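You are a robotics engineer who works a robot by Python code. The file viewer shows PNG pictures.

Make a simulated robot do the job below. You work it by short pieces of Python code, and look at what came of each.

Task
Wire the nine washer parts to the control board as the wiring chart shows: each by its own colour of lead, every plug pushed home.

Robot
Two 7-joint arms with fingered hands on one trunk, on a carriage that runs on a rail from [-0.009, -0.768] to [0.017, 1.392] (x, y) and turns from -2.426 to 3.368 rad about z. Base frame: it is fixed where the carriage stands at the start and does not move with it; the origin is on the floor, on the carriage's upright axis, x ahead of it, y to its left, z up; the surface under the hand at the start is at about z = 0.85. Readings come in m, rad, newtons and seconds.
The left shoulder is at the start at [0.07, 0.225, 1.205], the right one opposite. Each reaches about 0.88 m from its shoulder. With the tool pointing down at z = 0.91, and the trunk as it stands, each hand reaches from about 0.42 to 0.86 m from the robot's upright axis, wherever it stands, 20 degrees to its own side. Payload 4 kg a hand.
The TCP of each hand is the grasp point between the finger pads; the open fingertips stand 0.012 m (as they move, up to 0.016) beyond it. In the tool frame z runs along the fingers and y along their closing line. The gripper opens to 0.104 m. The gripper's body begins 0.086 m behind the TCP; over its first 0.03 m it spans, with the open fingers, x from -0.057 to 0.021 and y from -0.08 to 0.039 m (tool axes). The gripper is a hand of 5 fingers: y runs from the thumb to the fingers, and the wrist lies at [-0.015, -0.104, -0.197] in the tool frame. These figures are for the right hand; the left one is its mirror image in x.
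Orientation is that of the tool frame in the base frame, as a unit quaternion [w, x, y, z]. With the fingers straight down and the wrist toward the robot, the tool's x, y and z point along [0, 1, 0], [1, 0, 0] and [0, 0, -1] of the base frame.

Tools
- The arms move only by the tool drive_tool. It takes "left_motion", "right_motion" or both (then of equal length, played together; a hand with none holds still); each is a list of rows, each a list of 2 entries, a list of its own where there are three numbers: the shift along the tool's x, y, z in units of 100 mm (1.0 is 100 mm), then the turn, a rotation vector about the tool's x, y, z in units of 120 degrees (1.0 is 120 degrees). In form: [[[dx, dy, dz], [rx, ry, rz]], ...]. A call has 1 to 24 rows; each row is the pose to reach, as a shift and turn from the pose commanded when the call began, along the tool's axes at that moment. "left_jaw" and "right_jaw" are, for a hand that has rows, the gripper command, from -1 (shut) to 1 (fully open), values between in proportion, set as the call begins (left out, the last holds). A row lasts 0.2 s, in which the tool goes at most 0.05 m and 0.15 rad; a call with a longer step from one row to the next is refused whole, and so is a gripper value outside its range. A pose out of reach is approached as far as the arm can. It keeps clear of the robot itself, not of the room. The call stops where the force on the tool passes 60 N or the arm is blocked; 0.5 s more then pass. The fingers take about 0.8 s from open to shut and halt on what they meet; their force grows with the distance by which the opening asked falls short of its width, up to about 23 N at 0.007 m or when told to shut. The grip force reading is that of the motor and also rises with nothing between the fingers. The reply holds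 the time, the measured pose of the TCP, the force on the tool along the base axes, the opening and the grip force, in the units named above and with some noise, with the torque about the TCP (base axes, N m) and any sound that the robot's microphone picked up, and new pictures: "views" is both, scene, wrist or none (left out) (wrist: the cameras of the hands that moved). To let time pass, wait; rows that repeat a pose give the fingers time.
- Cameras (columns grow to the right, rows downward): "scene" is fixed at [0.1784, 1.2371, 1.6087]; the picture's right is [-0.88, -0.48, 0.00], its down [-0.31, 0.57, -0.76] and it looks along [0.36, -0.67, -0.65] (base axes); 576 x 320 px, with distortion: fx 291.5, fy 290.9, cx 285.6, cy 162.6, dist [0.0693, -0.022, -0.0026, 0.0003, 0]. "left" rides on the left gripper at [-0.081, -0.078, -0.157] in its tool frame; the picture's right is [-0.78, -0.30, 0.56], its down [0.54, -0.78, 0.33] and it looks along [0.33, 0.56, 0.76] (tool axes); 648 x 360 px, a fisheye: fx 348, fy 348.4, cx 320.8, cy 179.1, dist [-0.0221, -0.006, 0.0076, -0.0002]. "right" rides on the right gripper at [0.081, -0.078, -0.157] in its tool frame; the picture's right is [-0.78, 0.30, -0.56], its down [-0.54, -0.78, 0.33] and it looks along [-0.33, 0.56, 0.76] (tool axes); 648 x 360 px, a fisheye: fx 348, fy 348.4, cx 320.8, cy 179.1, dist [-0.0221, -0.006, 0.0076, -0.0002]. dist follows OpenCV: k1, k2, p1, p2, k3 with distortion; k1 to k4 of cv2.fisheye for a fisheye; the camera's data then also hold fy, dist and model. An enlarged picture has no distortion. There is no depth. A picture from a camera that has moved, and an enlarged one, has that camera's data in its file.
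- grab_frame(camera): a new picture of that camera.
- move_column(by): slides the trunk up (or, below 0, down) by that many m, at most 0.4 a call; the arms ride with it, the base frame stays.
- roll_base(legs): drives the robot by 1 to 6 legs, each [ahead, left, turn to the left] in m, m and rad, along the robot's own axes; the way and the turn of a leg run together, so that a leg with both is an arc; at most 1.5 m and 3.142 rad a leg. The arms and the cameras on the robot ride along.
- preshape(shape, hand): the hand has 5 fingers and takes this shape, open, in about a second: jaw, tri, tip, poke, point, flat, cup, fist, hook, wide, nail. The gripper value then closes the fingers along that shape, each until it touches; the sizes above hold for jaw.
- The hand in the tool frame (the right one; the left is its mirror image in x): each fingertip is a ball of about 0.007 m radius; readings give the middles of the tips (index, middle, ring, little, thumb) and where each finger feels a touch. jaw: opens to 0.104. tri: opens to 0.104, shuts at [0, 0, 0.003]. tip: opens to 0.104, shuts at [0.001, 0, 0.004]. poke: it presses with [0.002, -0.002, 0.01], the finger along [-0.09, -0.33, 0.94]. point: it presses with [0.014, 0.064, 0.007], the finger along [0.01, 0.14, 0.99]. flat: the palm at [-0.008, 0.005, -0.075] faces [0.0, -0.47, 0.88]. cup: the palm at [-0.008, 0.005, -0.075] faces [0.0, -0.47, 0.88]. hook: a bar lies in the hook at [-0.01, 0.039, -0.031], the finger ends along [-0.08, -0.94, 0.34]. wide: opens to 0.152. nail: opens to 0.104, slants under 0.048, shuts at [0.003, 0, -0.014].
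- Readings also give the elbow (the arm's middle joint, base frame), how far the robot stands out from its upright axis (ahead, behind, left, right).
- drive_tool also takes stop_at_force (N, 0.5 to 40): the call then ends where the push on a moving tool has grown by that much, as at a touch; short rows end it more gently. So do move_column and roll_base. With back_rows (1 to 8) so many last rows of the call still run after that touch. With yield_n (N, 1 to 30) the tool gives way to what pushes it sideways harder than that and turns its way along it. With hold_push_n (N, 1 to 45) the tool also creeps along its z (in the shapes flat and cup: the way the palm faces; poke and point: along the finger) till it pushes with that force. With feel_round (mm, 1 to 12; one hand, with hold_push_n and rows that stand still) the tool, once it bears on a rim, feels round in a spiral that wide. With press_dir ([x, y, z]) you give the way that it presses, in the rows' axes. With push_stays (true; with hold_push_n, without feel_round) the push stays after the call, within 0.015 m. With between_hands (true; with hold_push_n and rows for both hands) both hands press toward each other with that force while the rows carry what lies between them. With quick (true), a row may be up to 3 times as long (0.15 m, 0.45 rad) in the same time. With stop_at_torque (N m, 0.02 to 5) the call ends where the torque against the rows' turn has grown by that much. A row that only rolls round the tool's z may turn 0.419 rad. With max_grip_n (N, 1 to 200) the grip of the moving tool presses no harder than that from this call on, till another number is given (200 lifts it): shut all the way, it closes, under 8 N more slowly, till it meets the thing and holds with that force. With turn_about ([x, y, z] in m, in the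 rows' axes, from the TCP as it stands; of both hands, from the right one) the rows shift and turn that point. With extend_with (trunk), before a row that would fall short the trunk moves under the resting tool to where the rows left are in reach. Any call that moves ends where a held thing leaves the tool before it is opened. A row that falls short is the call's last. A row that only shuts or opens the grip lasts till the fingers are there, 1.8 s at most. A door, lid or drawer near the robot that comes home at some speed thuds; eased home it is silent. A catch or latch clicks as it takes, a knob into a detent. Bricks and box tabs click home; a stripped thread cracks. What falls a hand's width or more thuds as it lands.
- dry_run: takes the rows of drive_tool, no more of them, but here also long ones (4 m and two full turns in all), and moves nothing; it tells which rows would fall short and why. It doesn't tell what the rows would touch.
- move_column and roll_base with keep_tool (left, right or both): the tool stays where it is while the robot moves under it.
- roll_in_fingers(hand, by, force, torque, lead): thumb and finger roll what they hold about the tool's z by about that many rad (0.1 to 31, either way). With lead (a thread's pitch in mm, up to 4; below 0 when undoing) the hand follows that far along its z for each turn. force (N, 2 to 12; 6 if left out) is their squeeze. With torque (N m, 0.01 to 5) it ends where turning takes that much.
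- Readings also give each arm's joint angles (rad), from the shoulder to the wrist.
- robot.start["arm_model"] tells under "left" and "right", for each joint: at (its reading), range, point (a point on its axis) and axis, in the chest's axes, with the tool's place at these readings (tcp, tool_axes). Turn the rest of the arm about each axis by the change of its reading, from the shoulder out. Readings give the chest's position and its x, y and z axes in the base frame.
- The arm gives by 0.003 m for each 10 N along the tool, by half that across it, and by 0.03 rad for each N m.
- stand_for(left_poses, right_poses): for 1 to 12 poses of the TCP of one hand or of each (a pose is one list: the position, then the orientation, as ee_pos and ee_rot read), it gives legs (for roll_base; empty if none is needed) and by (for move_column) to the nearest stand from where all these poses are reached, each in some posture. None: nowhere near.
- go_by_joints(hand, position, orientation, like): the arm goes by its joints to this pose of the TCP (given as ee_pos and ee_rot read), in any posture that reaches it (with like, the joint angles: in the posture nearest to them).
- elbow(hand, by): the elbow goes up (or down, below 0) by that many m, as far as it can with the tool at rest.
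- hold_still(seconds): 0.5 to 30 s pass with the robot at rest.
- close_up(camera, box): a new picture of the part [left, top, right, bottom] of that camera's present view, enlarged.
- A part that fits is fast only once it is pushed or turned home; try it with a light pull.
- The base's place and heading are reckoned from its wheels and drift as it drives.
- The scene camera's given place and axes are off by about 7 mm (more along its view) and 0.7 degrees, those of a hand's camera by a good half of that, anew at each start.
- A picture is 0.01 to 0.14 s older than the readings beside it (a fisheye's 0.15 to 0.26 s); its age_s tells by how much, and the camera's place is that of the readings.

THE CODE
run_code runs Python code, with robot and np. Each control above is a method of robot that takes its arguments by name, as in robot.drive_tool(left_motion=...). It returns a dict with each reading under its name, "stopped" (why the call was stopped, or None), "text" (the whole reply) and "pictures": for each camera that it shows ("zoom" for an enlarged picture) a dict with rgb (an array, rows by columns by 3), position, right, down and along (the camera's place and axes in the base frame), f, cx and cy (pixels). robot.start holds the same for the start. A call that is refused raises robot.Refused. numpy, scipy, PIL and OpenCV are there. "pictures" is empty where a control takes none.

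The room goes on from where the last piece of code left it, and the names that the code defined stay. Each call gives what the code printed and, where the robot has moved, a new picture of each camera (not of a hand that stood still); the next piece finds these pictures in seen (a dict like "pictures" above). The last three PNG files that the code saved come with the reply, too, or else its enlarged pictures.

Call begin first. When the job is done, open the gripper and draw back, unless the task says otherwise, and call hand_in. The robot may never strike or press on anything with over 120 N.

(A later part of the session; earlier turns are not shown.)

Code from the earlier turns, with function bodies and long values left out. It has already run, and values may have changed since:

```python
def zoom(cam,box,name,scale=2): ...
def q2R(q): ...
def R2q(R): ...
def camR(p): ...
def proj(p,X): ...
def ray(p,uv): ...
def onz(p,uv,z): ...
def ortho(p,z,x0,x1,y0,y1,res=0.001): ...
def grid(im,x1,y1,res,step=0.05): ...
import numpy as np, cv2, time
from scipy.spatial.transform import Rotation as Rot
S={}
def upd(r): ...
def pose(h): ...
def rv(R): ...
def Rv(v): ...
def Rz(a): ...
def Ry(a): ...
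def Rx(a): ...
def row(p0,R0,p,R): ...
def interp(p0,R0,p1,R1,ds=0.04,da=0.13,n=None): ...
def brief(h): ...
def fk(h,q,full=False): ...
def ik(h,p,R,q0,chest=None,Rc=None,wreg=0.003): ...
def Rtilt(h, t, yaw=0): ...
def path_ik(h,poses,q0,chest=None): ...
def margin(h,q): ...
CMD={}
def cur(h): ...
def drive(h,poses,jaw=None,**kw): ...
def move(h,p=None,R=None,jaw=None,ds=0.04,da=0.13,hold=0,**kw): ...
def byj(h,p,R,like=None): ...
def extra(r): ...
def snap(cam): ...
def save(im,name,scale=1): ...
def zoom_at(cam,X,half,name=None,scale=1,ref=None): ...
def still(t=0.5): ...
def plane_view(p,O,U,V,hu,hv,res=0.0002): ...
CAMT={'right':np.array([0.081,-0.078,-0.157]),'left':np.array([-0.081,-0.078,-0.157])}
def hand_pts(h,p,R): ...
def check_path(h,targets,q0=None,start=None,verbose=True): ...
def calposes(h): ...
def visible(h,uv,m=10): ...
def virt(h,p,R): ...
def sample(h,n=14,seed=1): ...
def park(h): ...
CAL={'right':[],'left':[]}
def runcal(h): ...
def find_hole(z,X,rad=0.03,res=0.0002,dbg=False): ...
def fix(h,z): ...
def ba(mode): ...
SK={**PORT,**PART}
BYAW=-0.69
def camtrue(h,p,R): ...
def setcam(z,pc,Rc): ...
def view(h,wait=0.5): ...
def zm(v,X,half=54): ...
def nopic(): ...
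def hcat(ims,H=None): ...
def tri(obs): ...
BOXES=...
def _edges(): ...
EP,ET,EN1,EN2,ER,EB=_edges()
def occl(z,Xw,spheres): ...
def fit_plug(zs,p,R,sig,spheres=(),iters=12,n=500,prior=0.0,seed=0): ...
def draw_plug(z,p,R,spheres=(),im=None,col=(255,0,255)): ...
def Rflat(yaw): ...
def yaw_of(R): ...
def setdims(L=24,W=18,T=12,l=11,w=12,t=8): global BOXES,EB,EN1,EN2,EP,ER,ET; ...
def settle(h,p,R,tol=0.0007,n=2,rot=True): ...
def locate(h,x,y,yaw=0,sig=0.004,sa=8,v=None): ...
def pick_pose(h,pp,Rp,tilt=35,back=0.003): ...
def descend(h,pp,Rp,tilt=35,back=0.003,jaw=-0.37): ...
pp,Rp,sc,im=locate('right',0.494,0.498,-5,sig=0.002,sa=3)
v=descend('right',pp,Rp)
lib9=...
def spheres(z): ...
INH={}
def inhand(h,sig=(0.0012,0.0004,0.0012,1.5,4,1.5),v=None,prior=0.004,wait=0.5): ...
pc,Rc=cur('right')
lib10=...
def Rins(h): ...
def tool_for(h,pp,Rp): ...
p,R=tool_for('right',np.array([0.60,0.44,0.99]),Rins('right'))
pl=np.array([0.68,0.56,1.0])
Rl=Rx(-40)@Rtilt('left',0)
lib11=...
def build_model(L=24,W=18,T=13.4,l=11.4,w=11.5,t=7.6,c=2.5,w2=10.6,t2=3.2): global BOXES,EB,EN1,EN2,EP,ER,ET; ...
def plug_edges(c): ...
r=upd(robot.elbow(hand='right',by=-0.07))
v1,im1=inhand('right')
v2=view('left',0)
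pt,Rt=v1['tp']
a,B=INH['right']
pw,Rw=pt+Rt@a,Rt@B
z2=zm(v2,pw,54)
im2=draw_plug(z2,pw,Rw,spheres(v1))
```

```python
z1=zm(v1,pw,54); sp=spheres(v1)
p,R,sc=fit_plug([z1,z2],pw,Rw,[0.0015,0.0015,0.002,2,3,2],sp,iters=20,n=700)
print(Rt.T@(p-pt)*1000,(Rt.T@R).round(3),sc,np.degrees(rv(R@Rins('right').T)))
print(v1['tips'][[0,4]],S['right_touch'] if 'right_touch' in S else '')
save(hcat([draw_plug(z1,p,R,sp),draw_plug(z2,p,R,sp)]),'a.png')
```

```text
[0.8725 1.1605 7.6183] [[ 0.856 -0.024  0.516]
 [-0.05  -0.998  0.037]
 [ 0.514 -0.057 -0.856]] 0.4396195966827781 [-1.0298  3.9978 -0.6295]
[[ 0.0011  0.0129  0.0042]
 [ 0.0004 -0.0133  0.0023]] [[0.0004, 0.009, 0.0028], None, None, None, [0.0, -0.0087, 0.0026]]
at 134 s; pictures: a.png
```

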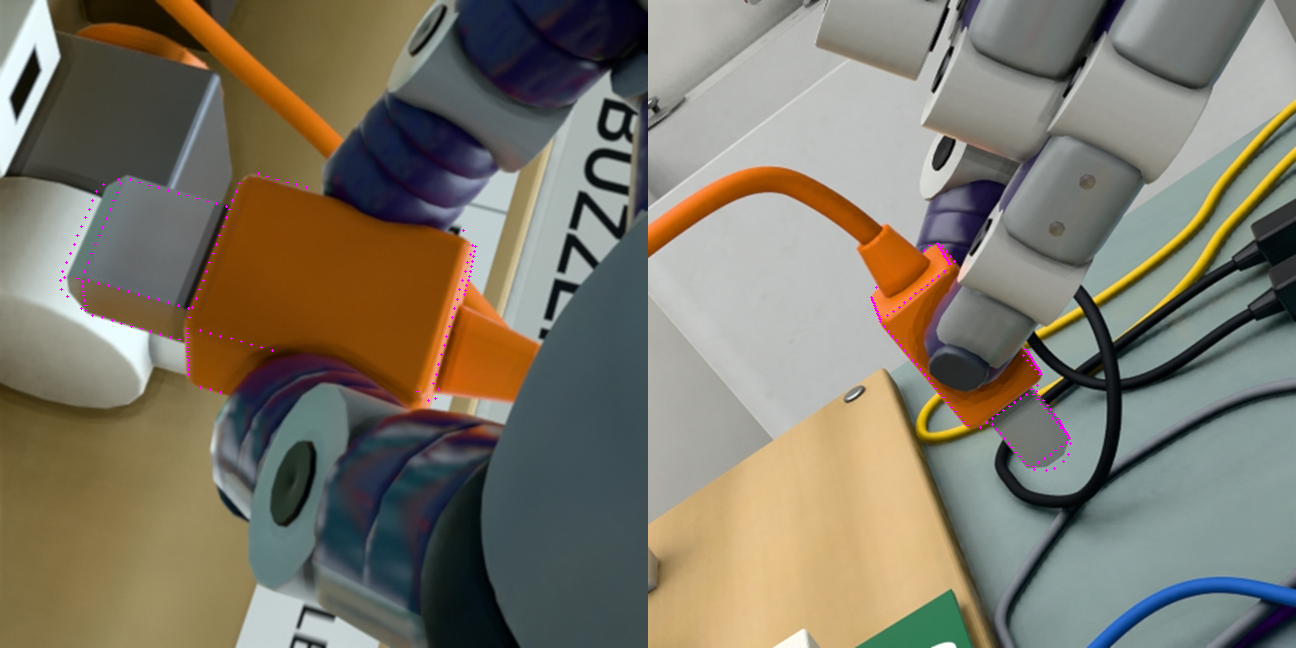

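```python
build_model(l=11.1,c=2.2); TIPX=0.0253
INH['right']=(Rt.T@(p-pt),Rt.T@R)
lib12=r'''
QREF=[1.3,0.6,-1.45,1.4,-1.3,0.8,1.8]
def observer(h,X,other=None,seed=0,zmin=1.0,el=30,az=65,dist=0.25):
    s=1 if h=='right' else -1; rng=np.random.default_rng(seed); C=[]
    O=hand_pts('left' if h=='right' else 'right',*other) if other is not None else None
    for i in range(6000):
        t,yw,ro=rng.uniform(-10,55),rng.uniform(-30,70),rng.uniform(-10,45)
        R=Rx(ro*s)@Rtilt(h,t,yw*s)
        e,a,d=el+rng.normal()*8,az+rng.normal()*12,dist+rng.normal()*0.03
        c=X+d*np.array([-np.cos(np.radians(e))*np.cos(np.radians(a)),-s*np.cos(np.radians(e))*np.sin(np.radians(a)),np.sin(np.radians(e))])
        p=c-R@CAMT[h]; H=hand_pts(h,p,R)
        if H[:,2].min()<zmin or H[:,0].max()>0.8: continue
        if O is not None and np.linalg.norm(H[:,None]-O[None],axis=2).min()<0.09: continue
        uv=proj(virt(h,p,R),X)
        if not visible(h,uv,55)[0]: continue
        C.append((((e-el)/8)**2+((a-az)/12)**2+((d-dist)/0.03)**2+((t-20)/30)**2+((yw-20)/35)**2+((ro-15)/25)**2,p,R))
    C.sort(key=lambda c:c[0])
    for c,p,R in C[:40]:
        q,e=ik(h,p,R,QREF)
        if e<0.002 and margin(h,q).min()>0.3: return p,R
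def above(k,gap): return SK[k]+[0,0,TIPX+gap]
'''
exec(lib12)
p,R=tool_for('right',above('heater',0.012),Rins('right'))
po,Ro=observer('left',SK['heater']+[0,0,0.015],(p,R)); check_path('left',[(po,Ro)]); check_path('right',[(p+[0,0,0.06],R),(p,R)])
move('left',pl+[-0.08,0.1,0.08],Rl)
move('right',p+[-0.03,0,0.07],R,ds=0.025); move('right',p+[0,0,0.03],R,ds=0.025); r=move('right',p,R,ds=0.01,stop_at_force=5)
move('left',po,Ro)
print(brief('right'),S['right_joint angles'])
lib13=r'''
def draw_sock(z,k,im,col=(0,255,0)):
    Rb=Rz(BYAW)
    for a,b in((0.0045,0.0065),(0.0125,0.015)):
        P=SK[k]+np.array([[a,b,0],[a,-b,0],[-a,-b,0],[-a,b,0]])@Rb.T
        for u,w in proj(z,P): cv2.circle(im,(int(round(u)),int(round(w))),2,col,-1)
    return im
def both(h,k,obs=True,sig=(0.0008,0.0006,0.001,1.5,3,1.5),prior=0.004):
    o='left' if h=='right' else 'right'
    v=view(h); pt,Rt=v['tp']; a,B=INH[h]; pw,Rw=pt+Rt@a,Rt@B; sp=spheres(v)
    c=pw+Rw[:,0]*0.014; zs=[zm(v,c,60)]
    if obs: zs.append(zm(view(o,0),c,54))
    p,R,sc=fit_plug(zs,pw,Rw,sig,sp,prior=prior,iters=16)
    INH[h]=(Rt.T@(p-pt),Rt.T@R); tip=p+R[:,0]*TIPX
    print(h,'a',(INH[h][0]*1000).round(1),'angle %.1f'%np.degrees(np.arctan2(abs(INH[h][1][0,0]),INH[h][1][2,0])),'tip-socket mm',((tip-SK[k])*1000).round(1),'rot err',np.degrees(rv(R@Rins(h).T)).round(1),'score %.2f'%sc)
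    ims=[draw_sock(z,k,draw_plug(z,p,R,sp)) for z in zs]
    return p,R,zs,ims
'''
exec(lib13)
p,R,zs,ims=both('right','heater')
for z in zs:
    f=find_hole(z,SK['heater'],rad=0.02); print(None if f is None else (f[0]-SK['heater'])*1000)
save(hcat(ims),'a.png')
```

```text
[0.7808 0.4376 1.0801] err 0.0000 marg 0.54 zmin 1.023 xmax 0.789 [ 1.3   0.14 -1.17  0.63 -0.46  0.85  0.66]
[0.7592 0.3462 0.9861] err 0.0000 marg 1.13 zmin 0.977 xmax 0.769 [ 1.14  0.73 -1.22  1.36 -1.46  0.42  1.49]
[0.7592 0.3462 0.9261] err 0.0000 marg 1.07 zmin 0.917 xmax 0.769 [ 1.01  0.67 -1.15  1.27 -1.38  0.38  1.28]
right p=[0.7586 0.3456 0.9278] F=[ 0.   1.1 -0.3] w=0.0161 gf=10.1 [1.082, 0.695, -1.272, 1.278, -1.267, 0.33, 1.257]
right a [1.1 0.9 7.5] angle 60.0 tip-socket mm [-2.  2. 12.] rot err [ 4.3  1.1 -0.1] score 0.31
[-1.5678  0.4789  0.    ]
[ 0.6645 -1.0756  0.    ]
at 144 s; pictures: scene, right, left, a.png
```

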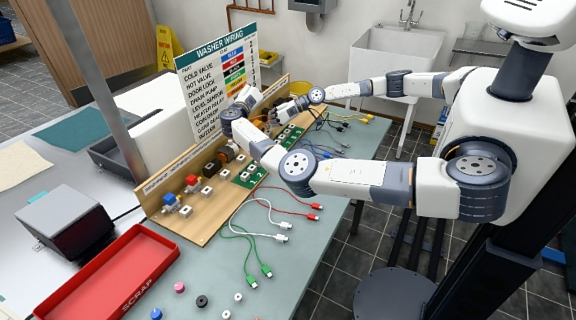

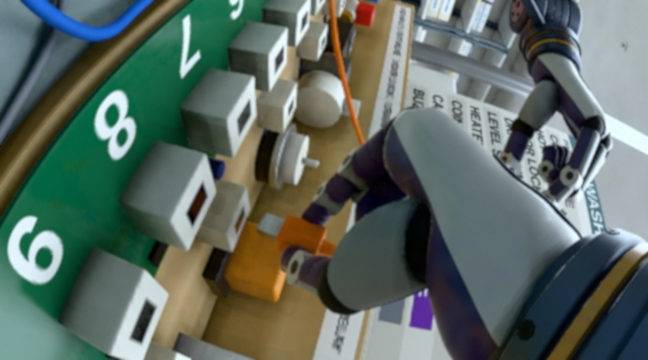

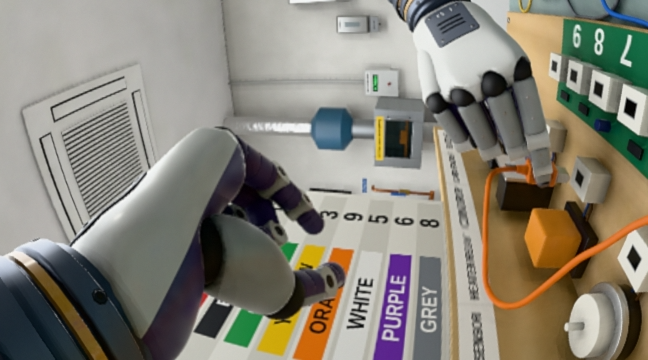

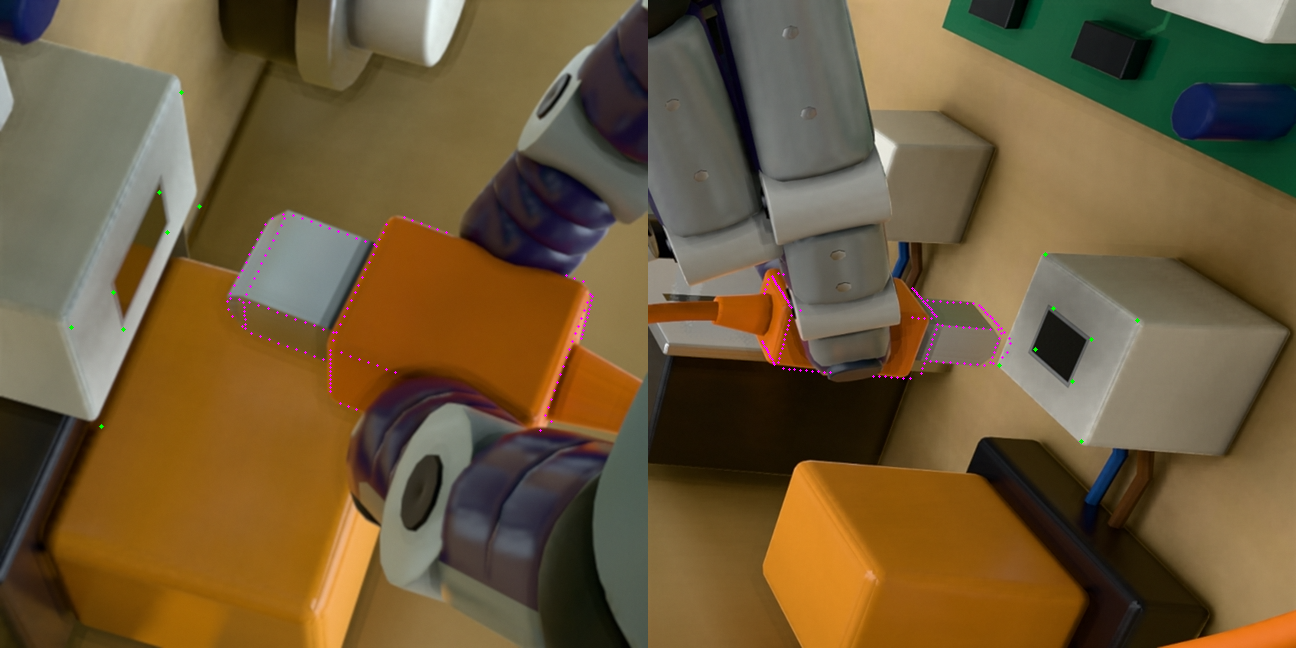

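```python
ims=[]
for h,k,i in [('right',4,4),('right',6,14),('left',5,3)]:
    zz=CAL[h][k]['zs']; i=i if i in zz else list(zz)[3]
    c=CAL[h][k]; z=setcam(zz[i],*camtrue(h,c['p'],c['R'])); X=list(SK.values())[i]; f=find_hole(z,X,rad=0.02); Rb=Rz(BYAW)
    v=plane_view(z,f[0],-Rb[:,1],-Rb[:,0],0.02,0.02,0.0001); g=v.astype(float).mean(2)
    for nm,pr in(('y',g[185:215].mean(0)),('x',g[:,185:215].mean(1))):
        d=np.abs(np.gradient(pr)); pk=[(j-200)/10 for j in range(2,398) if d[j]==d[max(0,j-3):j+4].max() and d[j]>4]; print(h,i,nm,pk)
lib14=r'''
def fit_model(zs,p,R,sig,edgefn,spheres=(),iters=12,n=500,prior=0.0,seed=0,scales=(8,8,6,6,4,4,3,3,2,2,1.5,1.5),center=None):
    rng=np.random.default_rng(seed); sig0=np.array(sig,float)*[1,1,1,np.pi/180,np.pi/180,np.pi/180]; mu=np.zeros(6); C=np.diag(sig0**2)
    def grads(z,s):
        G=z.setdefault('G',{})
        if s not in G:
            f=cv2.GaussianBlur(np.sqrt(z['rgb'].astype(np.float32)+8)*14,(0,0),s)
            gx=cv2.Sobel(f,cv2.CV_32F,1,0)/8*s; gy=cv2.Sobel(f,cv2.CV_32F,0,1)/8*s
            G[s]=np.dstack([(gx*gx).sum(2),(gx*gy).sum(2),(gy*gy).sum(2)])
        return G[s]
    for it in range(iters):
        s=scales[it*len(scales)//iters]
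        xs=rng.multivariate_normal(mu,C,n*(4 if it==0 else 1)); xs[0]=mu
        Rs=R@Rot.from_rotvec(xs[:,3:]).as_matrix(); ps=p+xs[:,:3]@R.T; sc=np.zeros(len(xs)); ws=0
        if center is not None: ps=ps+R@center-Rs@center
        for z in zs:
            P,T,w=edgefn(Rs[0].T@(z['position']-ps[0])); ok=occl(z,ps[0]+P@Rs[0].T,spheres); P,T,w=P[ok],T[ok],w[ok]
            if len(P)==0: continue
            X=np.einsum('nij,mj->nmi',Rs,P)+ps[:,None]; X2=X+np.einsum('nij,mj->nmi',Rs,T)*1e-3
            uv=proj(z,X.reshape(-1,3)); t=proj(z,X2.reshape(-1,3))-uv; t/=np.linalg.norm(t,axis=1)[:,None]+1e-9
            g=cv2.remap(grads(z,s),uv[:,0].reshape(len(xs),-1).astype(np.float32),uv[:,1].reshape(len(xs),-1).astype(np.float32),cv2.INTER_LINEAR).reshape(-1,3)
            nx,ny=-t[:,1],t[:,0]; gn=g[:,0]*nx*nx+2*g[:,1]*nx*ny+g[:,2]*ny*ny; gt=g[:,0]+g[:,2]-gn
            m=np.sqrt(np.maximum(gn-3*gt,0)); sc+=((m/(m+10)).reshape(len(xs),-1)*w).sum(1); ws+=w.sum()
        sc/=max(ws,1e-6); raw=sc.copy(); sc=sc-prior*((xs/np.maximum(sig0,1e-9))**2).sum(1)
        ix=np.argsort(-sc)[:max(12,n//16)]; mu=xs[ix].mean(0); d=xs[ix]-mu; C=d.T@d/len(ix)*1.6+np.diag((sig0*0.02)**2)
    for z in zs: z.pop('G',None)
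    R2=R@Rv(mu[3:]); p2=p+R@mu[:3]
    if center is not None: p2=p2+R@center-R2@center
    return p2,R2,raw[ix].mean()
def fit_plug(zs,p,R,sig,spheres=(),**kw): return fit_model(zs,p,R,sig,plug_edges,spheres,**kw)
'''
exec(lib14); nopic()
```

```text
right 4 y [-13.1, -6.4, 6.4, 14.7]
right 4 x [-11.6, -5.3, -4.5, 4.5, 5.3, 12.0, 14.2]
right 14 y [-15.9, -7.2, -6.4, 6.4, 7.2, 15.9]
right 14 x [-12.4, -5.3, -4.4, 4.4, 5.4, 13.2]
left 3 y [-14.0, -7.2, -6.5, 6.5, 7.3, 13.5, 18.3]
left 3 x [-16.1, -11.5, -5.3, -4.5, 4.6, 5.4, 11.8, 12.3, 16.7, 17.2, 18.1]
at 144 s; pictures: none, as the robot has not moved
```

```python
lib15=r'''
def sock_edges(k):
    ob=(0.0118,0.0138) if isinstance(k,int) else (0.0128,0.0158)
    P=[];T=[];W=[]
    for a,b,dz,w in((0.0045,0.0064,0,1.0),(ob[0],ob[1],-0.0003,0.25)):
        for s in(-1,1):
            for t in np.arange(-b+0.001,b-0.0009,0.0007): P.append([s*a,t,dz]); T.append([0,1,0]); W.append(w)
            for t in np.arange(-a+0.001,a-0.0009,0.0007): P.append([t,s*b,dz]); T.append([1,0,0]); W.append(w)
    P,T,W=np.array(P),np.array(T,float),np.array(W)
    return lambda c:(P,T,W)
def register(z,k,sph=(),sig=0.0009):
    """shift the camera so the socket falls where the map has it"""
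    d=SK[k]-z['position']; d/=np.linalg.norm(d); u=np.cross(d,[0,0,1]); u/=np.linalg.norm(u); F=np.stack([u,np.cross(d,u),d],1)
    e0=sock_edges(k)(None); M=F.T@Rz(BYAW); fn=lambda c:(e0[0]@M.T,e0[1]@M.T,e0[2])
    p,_,sc=fit_model([z],SK[k],F,[sig,sig,0,0,0,0],fn,sph,iters=8,n=200,scales=(5,4,3,3,2,2,1.5,1.5),prior=0.003)
    return p-SK[k],sc
def both(h,k,obs=True,sig=(0.0008,0.0006,0.001,1.5,2.5,1.5),prior=0.003,zs=None,minsc=0.25):
    o='left' if h=='right' else 'right'
    if zs is None:
        v=view(h); pt,Rt=v['tp']; a,B=INH[h]; c=(pt+Rt@a+SK[k])/2; zs=[zm(v,c,60)]
        if obs: zs.append(zm(view(o,0),c,54))
    pt,Rt=zs[0]['tp']; a,B=INH[h]; pw,Rw=pt+Rt@a,Rt@B; sp=spheres(zs[0])
    psp=[(pw+Rw[:,0]*x+Rw[:,1]*y,r) for x,r in((-0.006,0.009),(0.005,0.009),(0.015,0.0055),(0.021,0.005)) for y in(-0.0025,0.0025)]
    zr=[]
    for i,z in enumerate(zs):
        d,sc=register(z,k,sp+psp); print('  view',i,'socket off',(d*1000).round(1),'score %.2f'%sc)
        if sc<minsc: d=d*0
        z=dict(z); z['position']=z['position']-d; zr.append(z)
        if i==0: pt=pt-d; pw=pw-d; sp=[(c-d,r) for c,r in sp]
    p,R,sc=fit_plug(zr,pw,Rw,sig,sp,prior=prior,iters=16,center=np.array([0.003,0,0]))
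    INH[h]=(Rt.T@(p-pt),Rt.T@R); tip=p+R[:,0]*TIPX
    print(h,'a',(INH[h][0]*1000).round(1),'angle %.1f'%np.degrees(np.arctan2(abs(INH[h][1][0,0]),INH[h][1][2,0])),'tip-socket mm',((tip-SK[k])*1000).round(1),'rot err',np.degrees(rv(R@Rins(h).T)).round(1),'score %.2f'%sc)
    ims=[]
    for z in zr:
        im=draw_plug(z,p,R,sp); P=SK[k]+sock_edges(k)(None)[0][::2]@Rz(BYAW).T
        for u,w in proj(z,P): cv2.circle(im,(int(round(u)),int(round(w))),1,(0,255,0),-1)
        ims.append(im)
    return p,R,zs,ims
'''
exec(lib15)
for i in range(2): p,R,zs,ims=both('right','heater',zs=zs)
save(hcat(ims),'a.png')
```

```text
view 0 socket off [-0.5  0.8 -0.4] score 0.63
  view 1 socket off [ 0.3 -0.1  0.4] score 0.63
right a [1.6 0.4 6.9] angle 58.9 tip-socket mm [-1.8  1.2 12.3] rot err [ 5.6  0.1 -0.7] score 0.50
  view 0 socket off [-0.5  0.8 -0.4] score 0.63
  view 1 socket off [ 0.3 -0.1  0.4] score 0.63
right a [1.6 0.4 6.8] angle 58.7 tip-socket mm [-1.8  1.3 12.3] rot err [ 5.8 -0.1 -0.9] score 0.50
at 144 s; pictures: a.png
```

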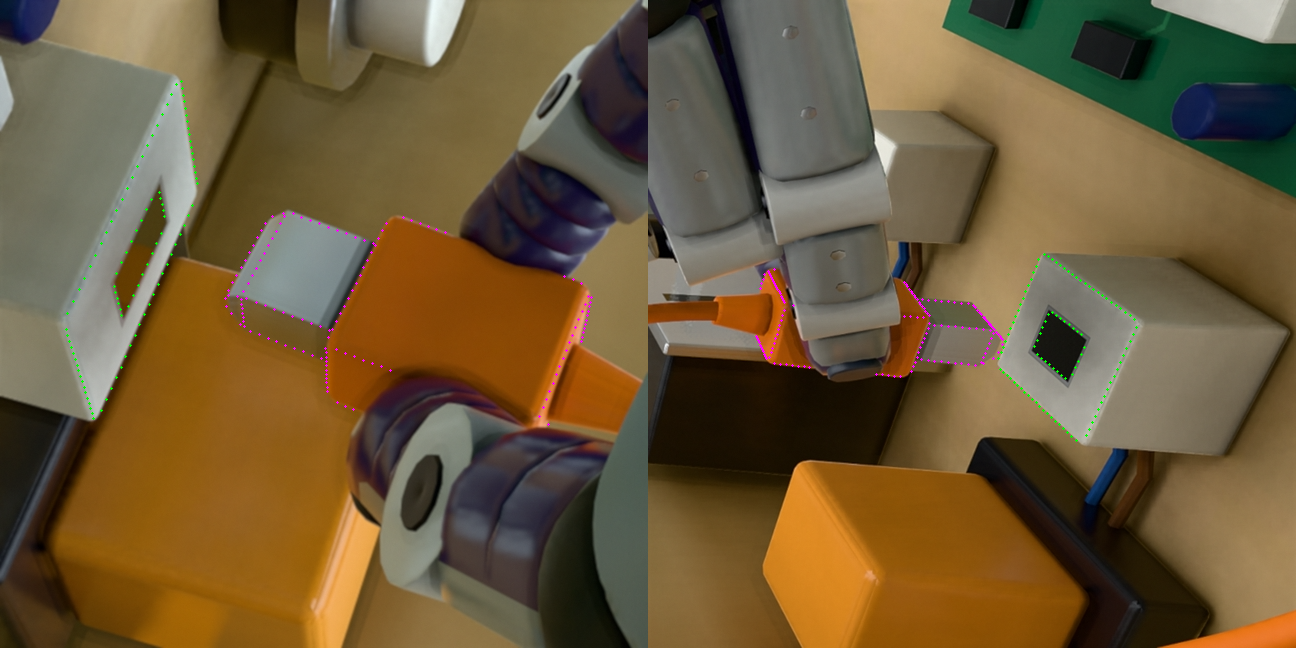

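```python
lib16=r'''
def correct(h,k,p,R,gap,**kw):
    """plug seen at (p,R); move the commanded pose so that it stands gap over socket k"""
    pt,Rt=above(k,gap),Rins(h); dR=Rt@R.T; pc,Rc=cur(h)
    a,B=INH[h]; ptool=p-R@B.T@a
    return move(h,pc+(pt+dR@(ptool-p))-ptool,dR@Rc,ds=0.005,da=0.05,**kw)
'''
exec(lib16)
r=correct('right','heater',p,R,0.003,stop_at_force=4); print(brief('right'))
p,R,zs,ims=both('right','heater')
save(hcat(ims),'a.png')
```

```text
right p=[0.7603 0.3473 0.9165] F=[-0.4  0.3 -0.4] w=0.0161 gf=10.2
  view 0 socket off [-0.3  0.1 -0.6] score 0.56
  view 1 socket off [ 0.1 -0.1  0.3] score 0.54
right a [1.  0.3 6.7] angle 58.5 tip-socket mm [ 0.3 -2.1  3.6] rot err [-3.2  0.   0.8] score 0.46
at 145 s; pictures: scene, right, a.png
```

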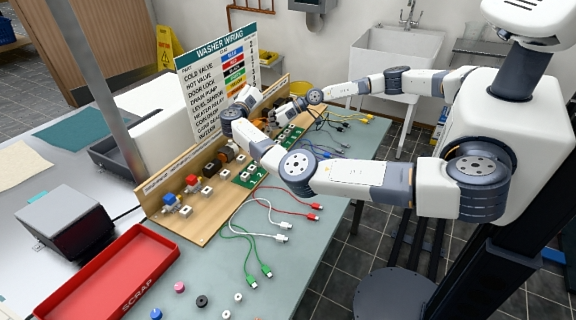

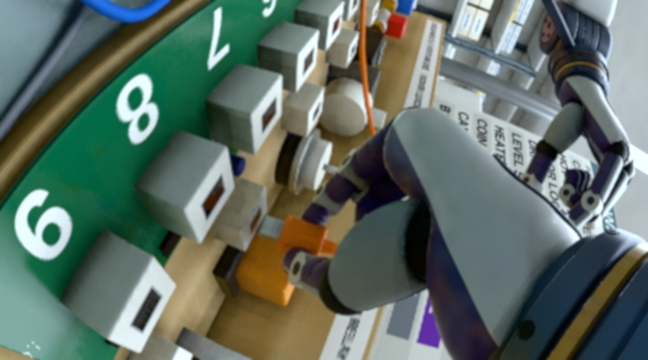

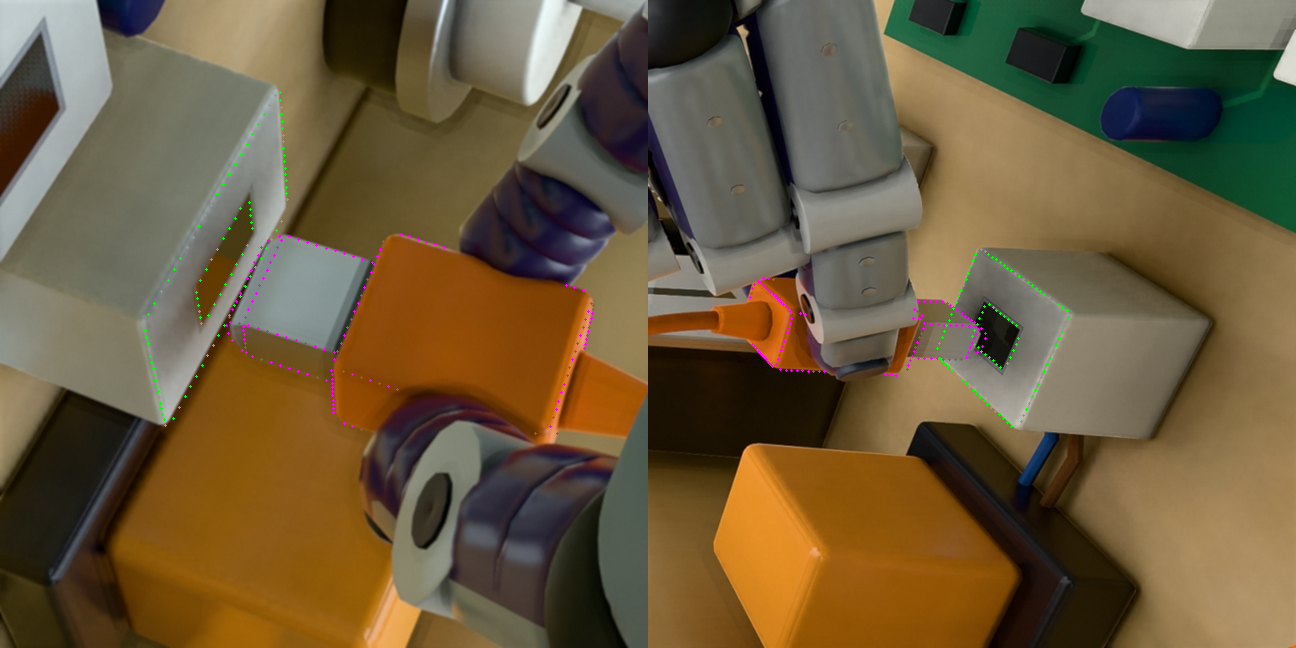

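```python
r=correct('right','heater',p,R,0.003,stop_at_force=4); print(brief('right'),S['right_fingertips'])
p,R,zs,ims=both('right','heater')
still(3)
p,R,zs,ims2=both('right','heater'); print(S['right_fingertips'])
save(hcat([ims[0],ims2[0],ims2[1]]),'a.png')
```

```text
right p=[0.7604 0.3476 0.9162] F=[ 0.4  0.3 -0.2] w=0.0161 gf=10.3 [[0.0011, 0.0129, 0.0042], [-0.0084, -0.0017, -0.0594], [-0.0251, -0.0038, -0.0655], [-0.0367, -0.0047, -0.0704], [0.001, -0.0136, 0.0022]]
  view 0 socket off [-0.1  0.2 -0. ] score 0.54
  view 1 socket off [-0.1 -0.5  0.7] score 0.56
right a [1.1 0.4 6.5] angle 58.1 tip-socket mm [ 0.7 -0.1  3. ] rot err [-1.1 -0.8 -0.5] score 0.47
  view 0 socket off [-0.3  0.6 -0. ] score 0.56
  view 1 socket off [-0.1 -0.5  0.7] score 0.56
right a [1.1 0.3 6.3] angle 58.4 tip-socket mm [ 0.7 -0.6  3.1] rot err [-1.1 -0.5 -1.2] score 0.48
[[0.0011, 0.0129, 0.0042], [-0.0084, -0.0017, -0.0594], [-0.0251, -0.0038, -0.0655], [-0.0367, -0.0047, -0.0704], [0.001, -0.0136, 0.0022]]
at 150 s; pictures: scene, a.png
```

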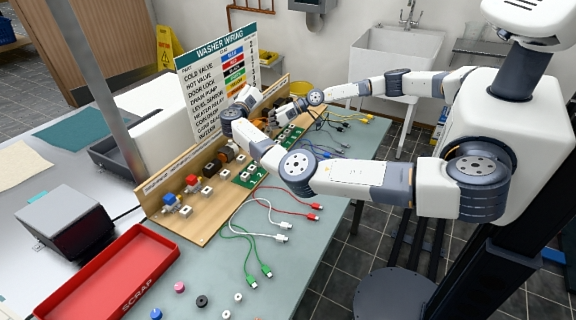

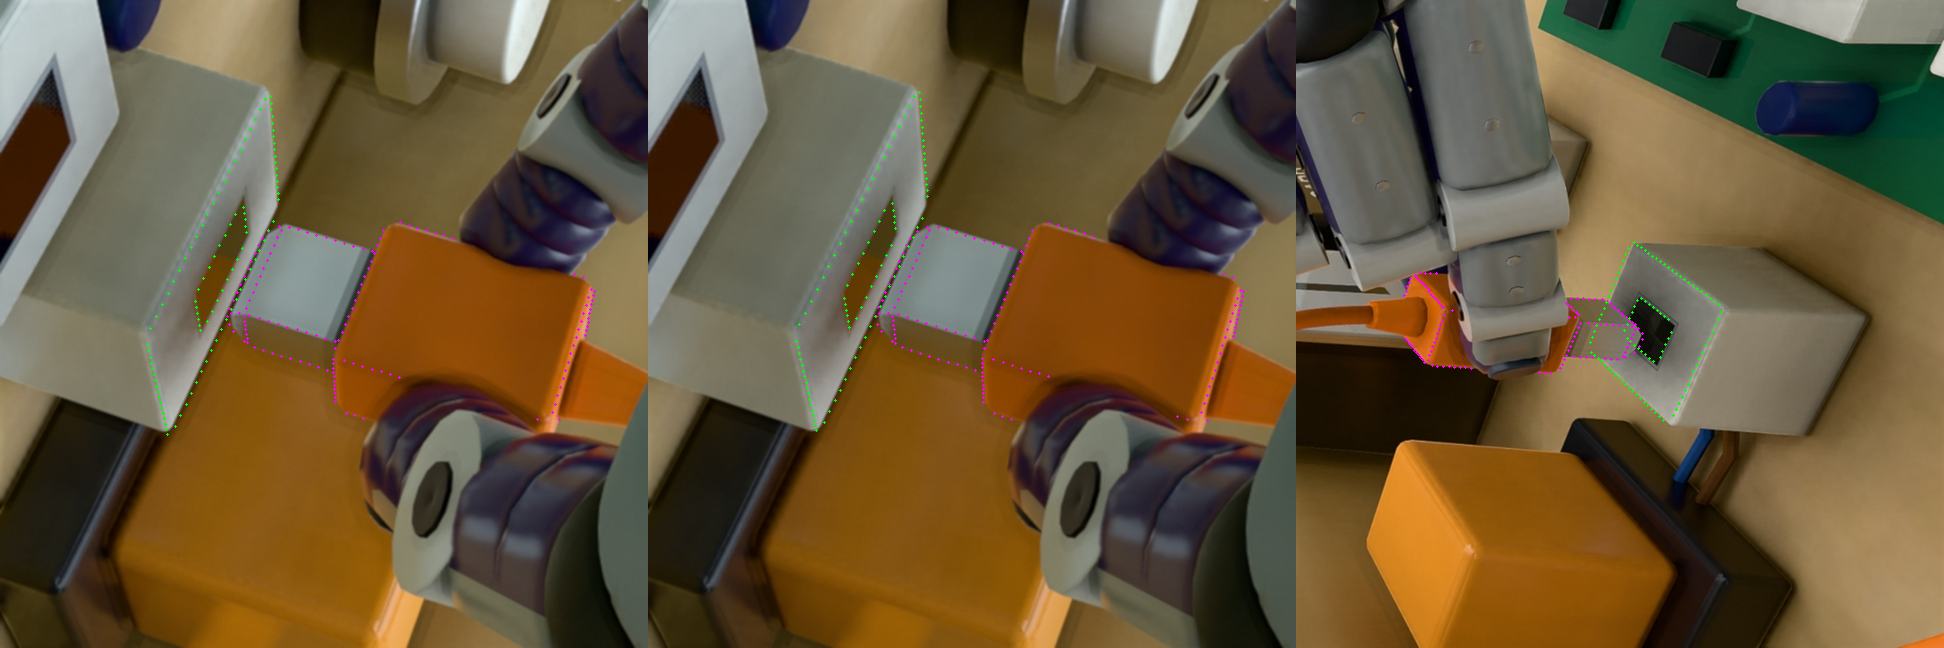

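```python
pc,Rc=cur('right'); pc=pc+[-0.0005,0.0002,0]; z0=pose('right')[0][2]
for d in(0.003,0.006,0.009,0.012,0.015,0.017):
    r=move('right',pc-[0,0,d],Rc,ds=0.002,hold=3,stop_at_force=7)
    print(d,'%.4f'%(z0-pose('right')[0][2]),S.get('right_mean force'),S['right_wrist_force'],S['right_finger_force'],extra(r))
    if r['stopped']: break
a,B=INH['right']
p,R,zs,ims=both('right','heater',sig=(0.002,0.0006,0.001,2,4,2))
save(hcat(ims),'a.png')
```

```text
0.003 0.0026 [-0.19, -0.15, -0.23] [-0.1, -1.0, -0.5] 10.4 right_touch: [[0.0007, 0.0079, 0.0036], -, -, -, [0.0014, -0.0091, 0.0016]]
0.006 0.0056 [-0.61, -0.52, 1.6] [-0.3, -0.8, 0.8] 11.0 right_touch: [[-0.0001, 0.0088, 0.0032], -, -, -, [-0.0005, -0.0089, 0.0018]]
0.009 0.0089 [-0.46, -0.1, 3.03] [-0.7, -0.1, 2.7] 23.3 right_touch: [[-0.0003, 0.0092, 0.0031], -, -, -, [-0.0007, -0.009, 0.0009]]
0.012 0.0098 [-0.6, 0.25, 3.37] [-0.3, 0.0, 2.9] 23.1 right_touch: [[-0.0001, 0.011, 0.0028], -, -, -, [0.0004, -0.0083, 0.0022]]
0.015 0.0108 [-0.62, -0.48, 5.61] [-0.5, -0.9, 4.9] 23.7 right_touch: [[-0.0001, 0.0107, 0.003], -, -, -, [-0.0001, -0.0082, 0.0018]]
0.017 0.0112 [-1.44, -0.6, 7.37] [-0.6, -0.3, 7.0] 22.9 right_touch: [[0.0, 0.0097, 0.0033], -, -, -, [-0.0005, -0.0083, 0.0022]]
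  view 0 socket off [ 0.  -0.1 -0.1] score 0.41
  view 1 socket off [-0.1 -0.3  0.5] score 0.43
right a [-0.1  0.5  6.1] angle 59.2 tip-socket mm [-0.5  0.  -8.3] rot err [-3.8 -0.1 -1.3] score 0.30
at 158 s; pictures: scene, right, a.png
```

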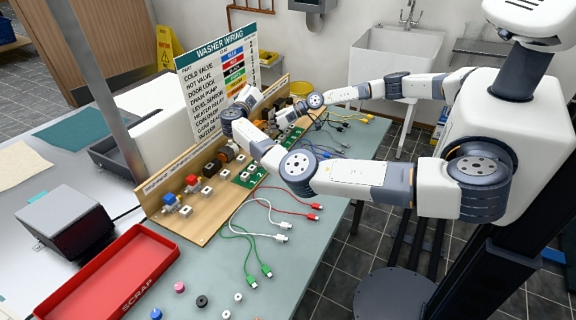

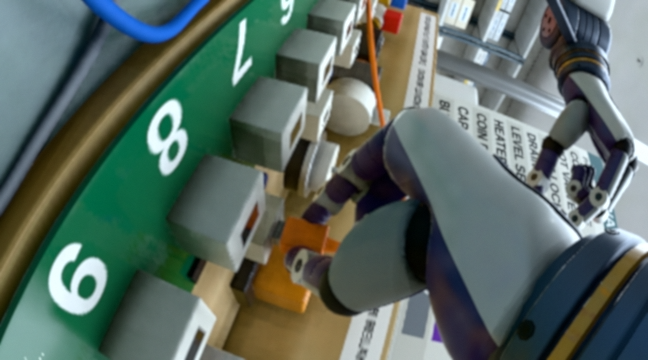

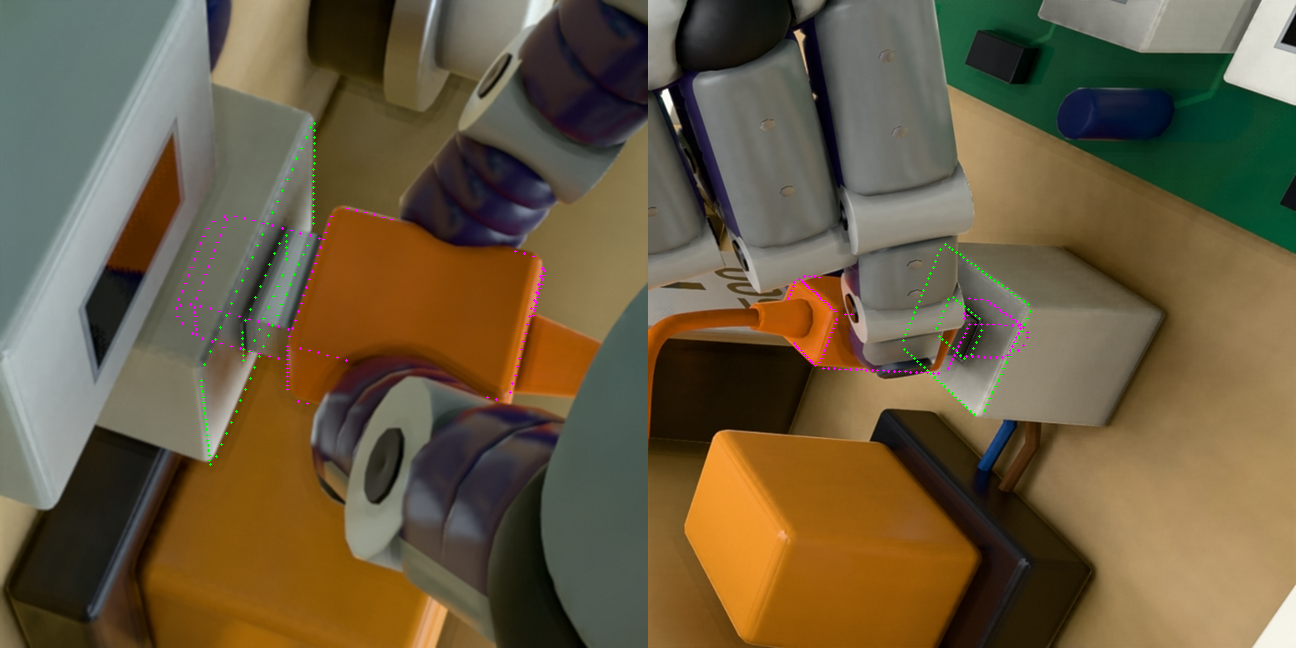

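```python
for d in(0.019,0.021,0.023,0.025,0.027,0.029):
    p0,R0=CMD['right']
    r=upd(robot.drive_tool(right_motion=[row(p0,R0,pc-[0,0,d],Rc)]*4,stop_at_force=10)); CMD['right']=(pc-[0,0,d],Rc)
    print(d,'%.4f'%(z0-pose('right')[0][2]),S.get('right_mean force'),S['right_wrist_force'],S['right_finger_force'],extra(r))
    if r['stopped'] or S['right_mean force'][2]>16: break
p,R,zs,ims=both('right','heater',sig=(0.002,0.0006,0.001,2,4,2))
save(hcat([z['rgb'] for z in zs]),'a.png')
```

```text
0.019 0.0139 [-1.04, 0.05, 8.98] [-0.8, -0.3, 9.2] 23.3 right_touch: [[-0.0005, 0.0103, 0.0028], -, -, -, [0.0, -0.0078, 0.0019]]
0.021 0.0133 [-0.67, 0.0, 10.82] [-0.6, 0.1, 10.9] 22.5 right_touch: [[0.0, 0.011, 0.0034], -, -, -, [-0.0001, -0.0087, 0.0019]]
0.023 0.0155 [-0.03, 0.12, 10.96] [0.4, 0.5, 9.5] 23.4 right_touch: [[-0.0003, 0.0104, 0.0031], -, -, -, [0.0004, -0.008, 0.0014]] | heard: snap
0.025 0.0158 [0.54, -0.74, 11.39] [1.6, -1.0, 11.0] 23.3 right_touch: [[-0.0004, 0.0091, 0.0031], -, -, -, [-0.0001, -0.0075, 0.0016]]
0.027 0.0185 [0.09, -1.25, 13.94] [1.1, -1.2, 13.8] 22.9 right_touch: [[-0.0001, 0.0086, 0.0028], -, -, -, [0.0001, -0.0083, 0.0018]]
0.029 0.0187 [-0.24, -2.36, 15.44] [0.2, -2.2, 15.4] 23.3 right_touch: [[0.0013, 0.0085, 0.0026], -, -, -, [-0.0006, -0.0089, 0.0027]]
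  view 0 socket off [-0.2  0.  -1. ] score 0.45
  view 1 socket off [0.4 0.  0.3] score 0.38
right a [-0.8  0.6  5.9] angle 58.4 tip-socket mm [  0.7  -0.5 -13.1] rot err [-3.2 -1.5 -1.3] score 0.34
at 165 s; pictures: scene, right, a.png
```

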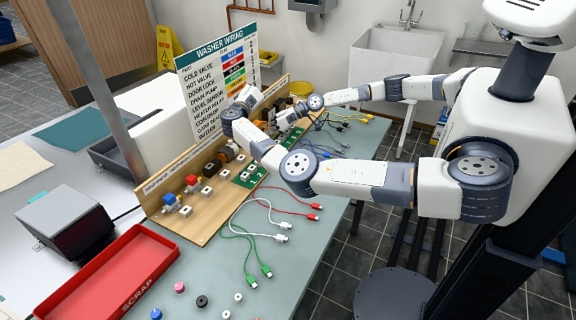

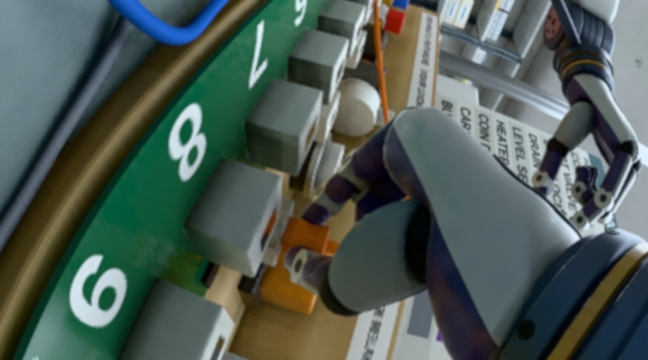

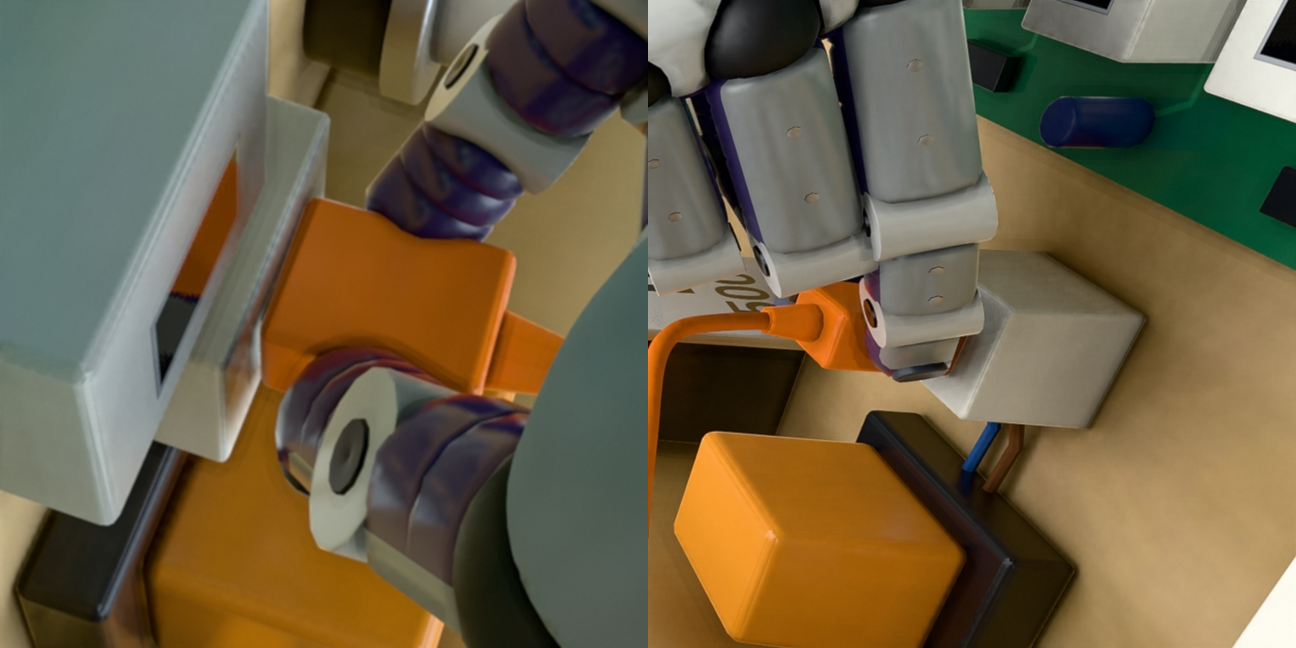

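```python
for d in(0.022,0.018,0.016,0.014):
    p0,R0=CMD['right']
    r=upd(robot.drive_tool(right_motion=[row(p0,R0,pc-[0,0,d],Rc)]*4)); CMD['right']=(pc-[0,0,d],Rc)
    print(d,'%.4f'%(z0-pose('right')[0][2]),S.get('right_mean force'),S['right_finger_force'],extra(r))
    if S['right_mean force'][2]<-2: break
r=move('right',jaw=-0.4,hold=3); print(brief('right'),extra(r))
p,R=cur('right'); r=move('right',p+[-0.03,0,0.025],ds=0.01,stop_at_force=5); print(brief('right'))
move('left',[0.6,0.7,1.13],Rtilt('left',20,-20))
r=move('right',p+[-0.12,-0.02,0.12],ds=0.03); print(brief('right'))
park('left')
z=zoom('scene',[240,100,360,200],'a.png',1.5) if False else None
r=robot.close_up(camera='scene',box=[220,95,380,215]); save(r['pictures']['zoom']['rgb'],'a.png',2)
```

```text
0.022 0.0162 [0.52, -1.44, 9.76] 23.0 right_touch: [[0.0004, 0.0089, 0.0028], -, -, -, [0.0016, -0.0081, 0.0026]]
0.018 0.0156 [1.64, -1.42, 3.22] 23.1 right_touch: [[0.0012, 0.0089, 0.0027], -, -, -, [0.0023, -0.0092, 0.0017]]
0.016 0.0155 [1.53, -1.15, 1.01] 23.1 right_touch: [[0.001, 0.0088, 0.0033], -, -, -, [0.0024, -0.0082, 0.0018]]
0.014 0.0155 [2.41, -1.56, -0.32] 22.9 right_touch: [[0.0019, 0.0083, 0.0029], -, -, -, [0.0018, -0.0096, 0.003]]
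right p=[0.7581 0.3478 0.901 ] F=[-0.6  0.6 -0.9] w=0.0341 gf=0.0 
right p=[0.7273 0.3479 0.9271] F=[-0.4  0.3  0.5] w=0.0341 gf=0.1
right p=[0.6373 0.327  1.022 ] F=[-1.  -0.4  0.9] w=0.0341 gf=0.0
OFF by [ 0.0036 -0.0028  0.0046] [ 0.002  -0.0017  0.0002]
at 179 s; pictures: scene, right, left, a.png
```

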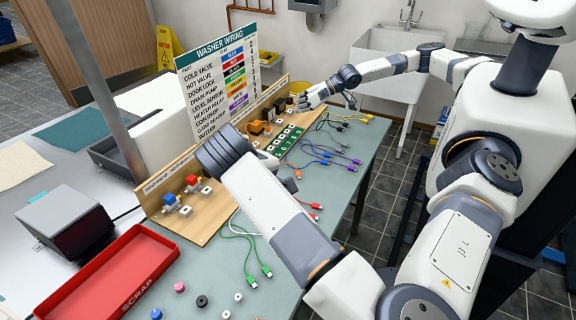

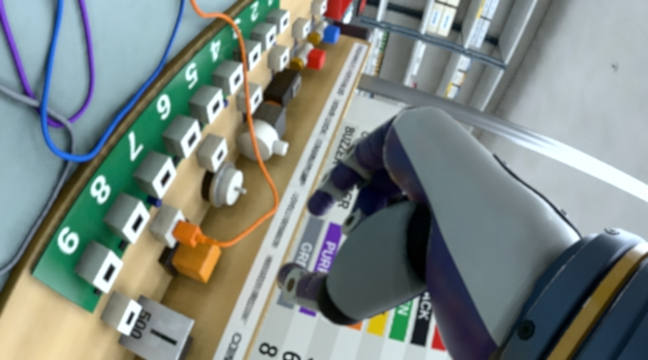

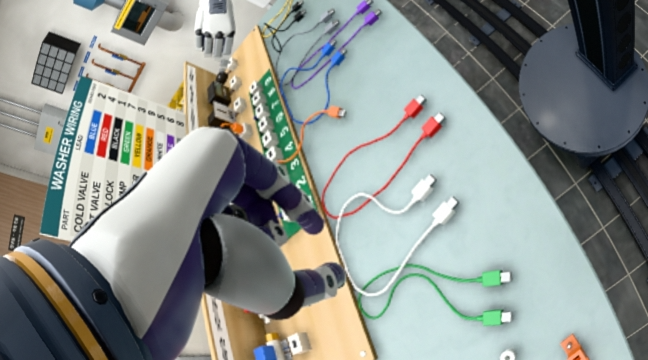

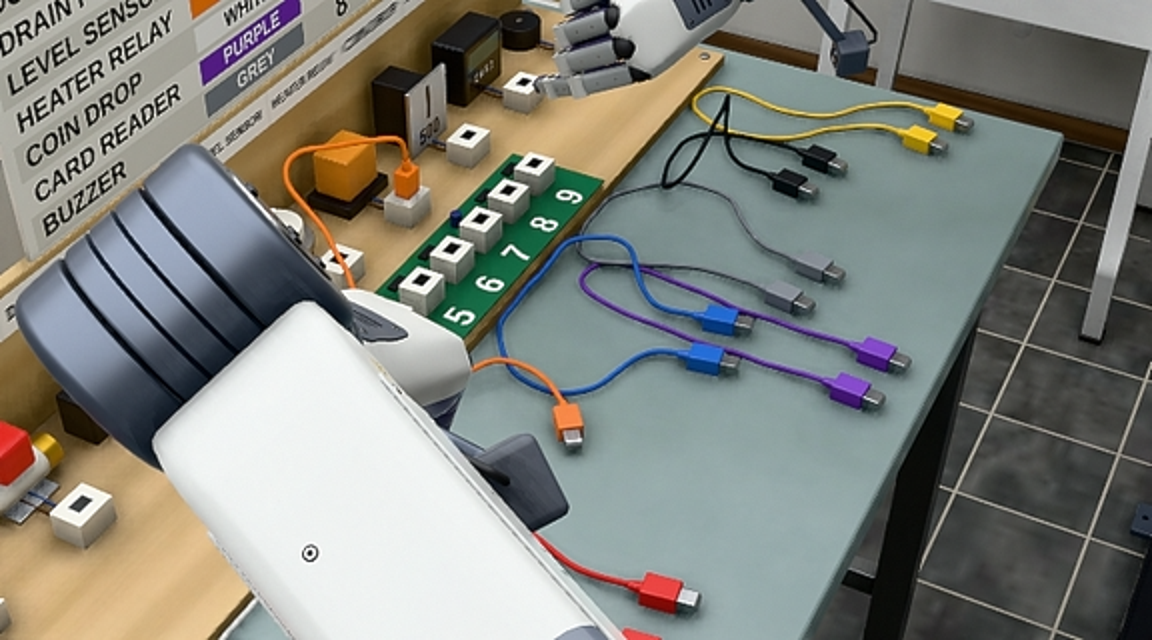

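```python
def top(v,x0=0.32,x1=0.88,y0=-0.05,y1=1.0,res=0.001,z=0.856):
    return grid(ortho(v,z,x0,x1,y0,y1,res),x1,y1,res)
R=Rtilt('right',0,-20); p=np.array([0.63,0.52,0.98]); check_path('right',[(p,R)])
move('right',p,R)
v=view('right'); save(top(v,0.4,0.85,0.25,0.75,0.0007),'a.png'); print(S['right_joint angles'])
```

```text
[0.63 0.52 0.98] err 0.0000 marg 0.24 zmin 0.968 xmax 0.695 [ 1.38  0.38 -1.39  1.3  -1.54  1.02  2.76]
[1.386, 0.375, -1.382, 1.29, -1.538, 1.028, 2.754]
at 182 s; pictures: scene, right, a.png
```

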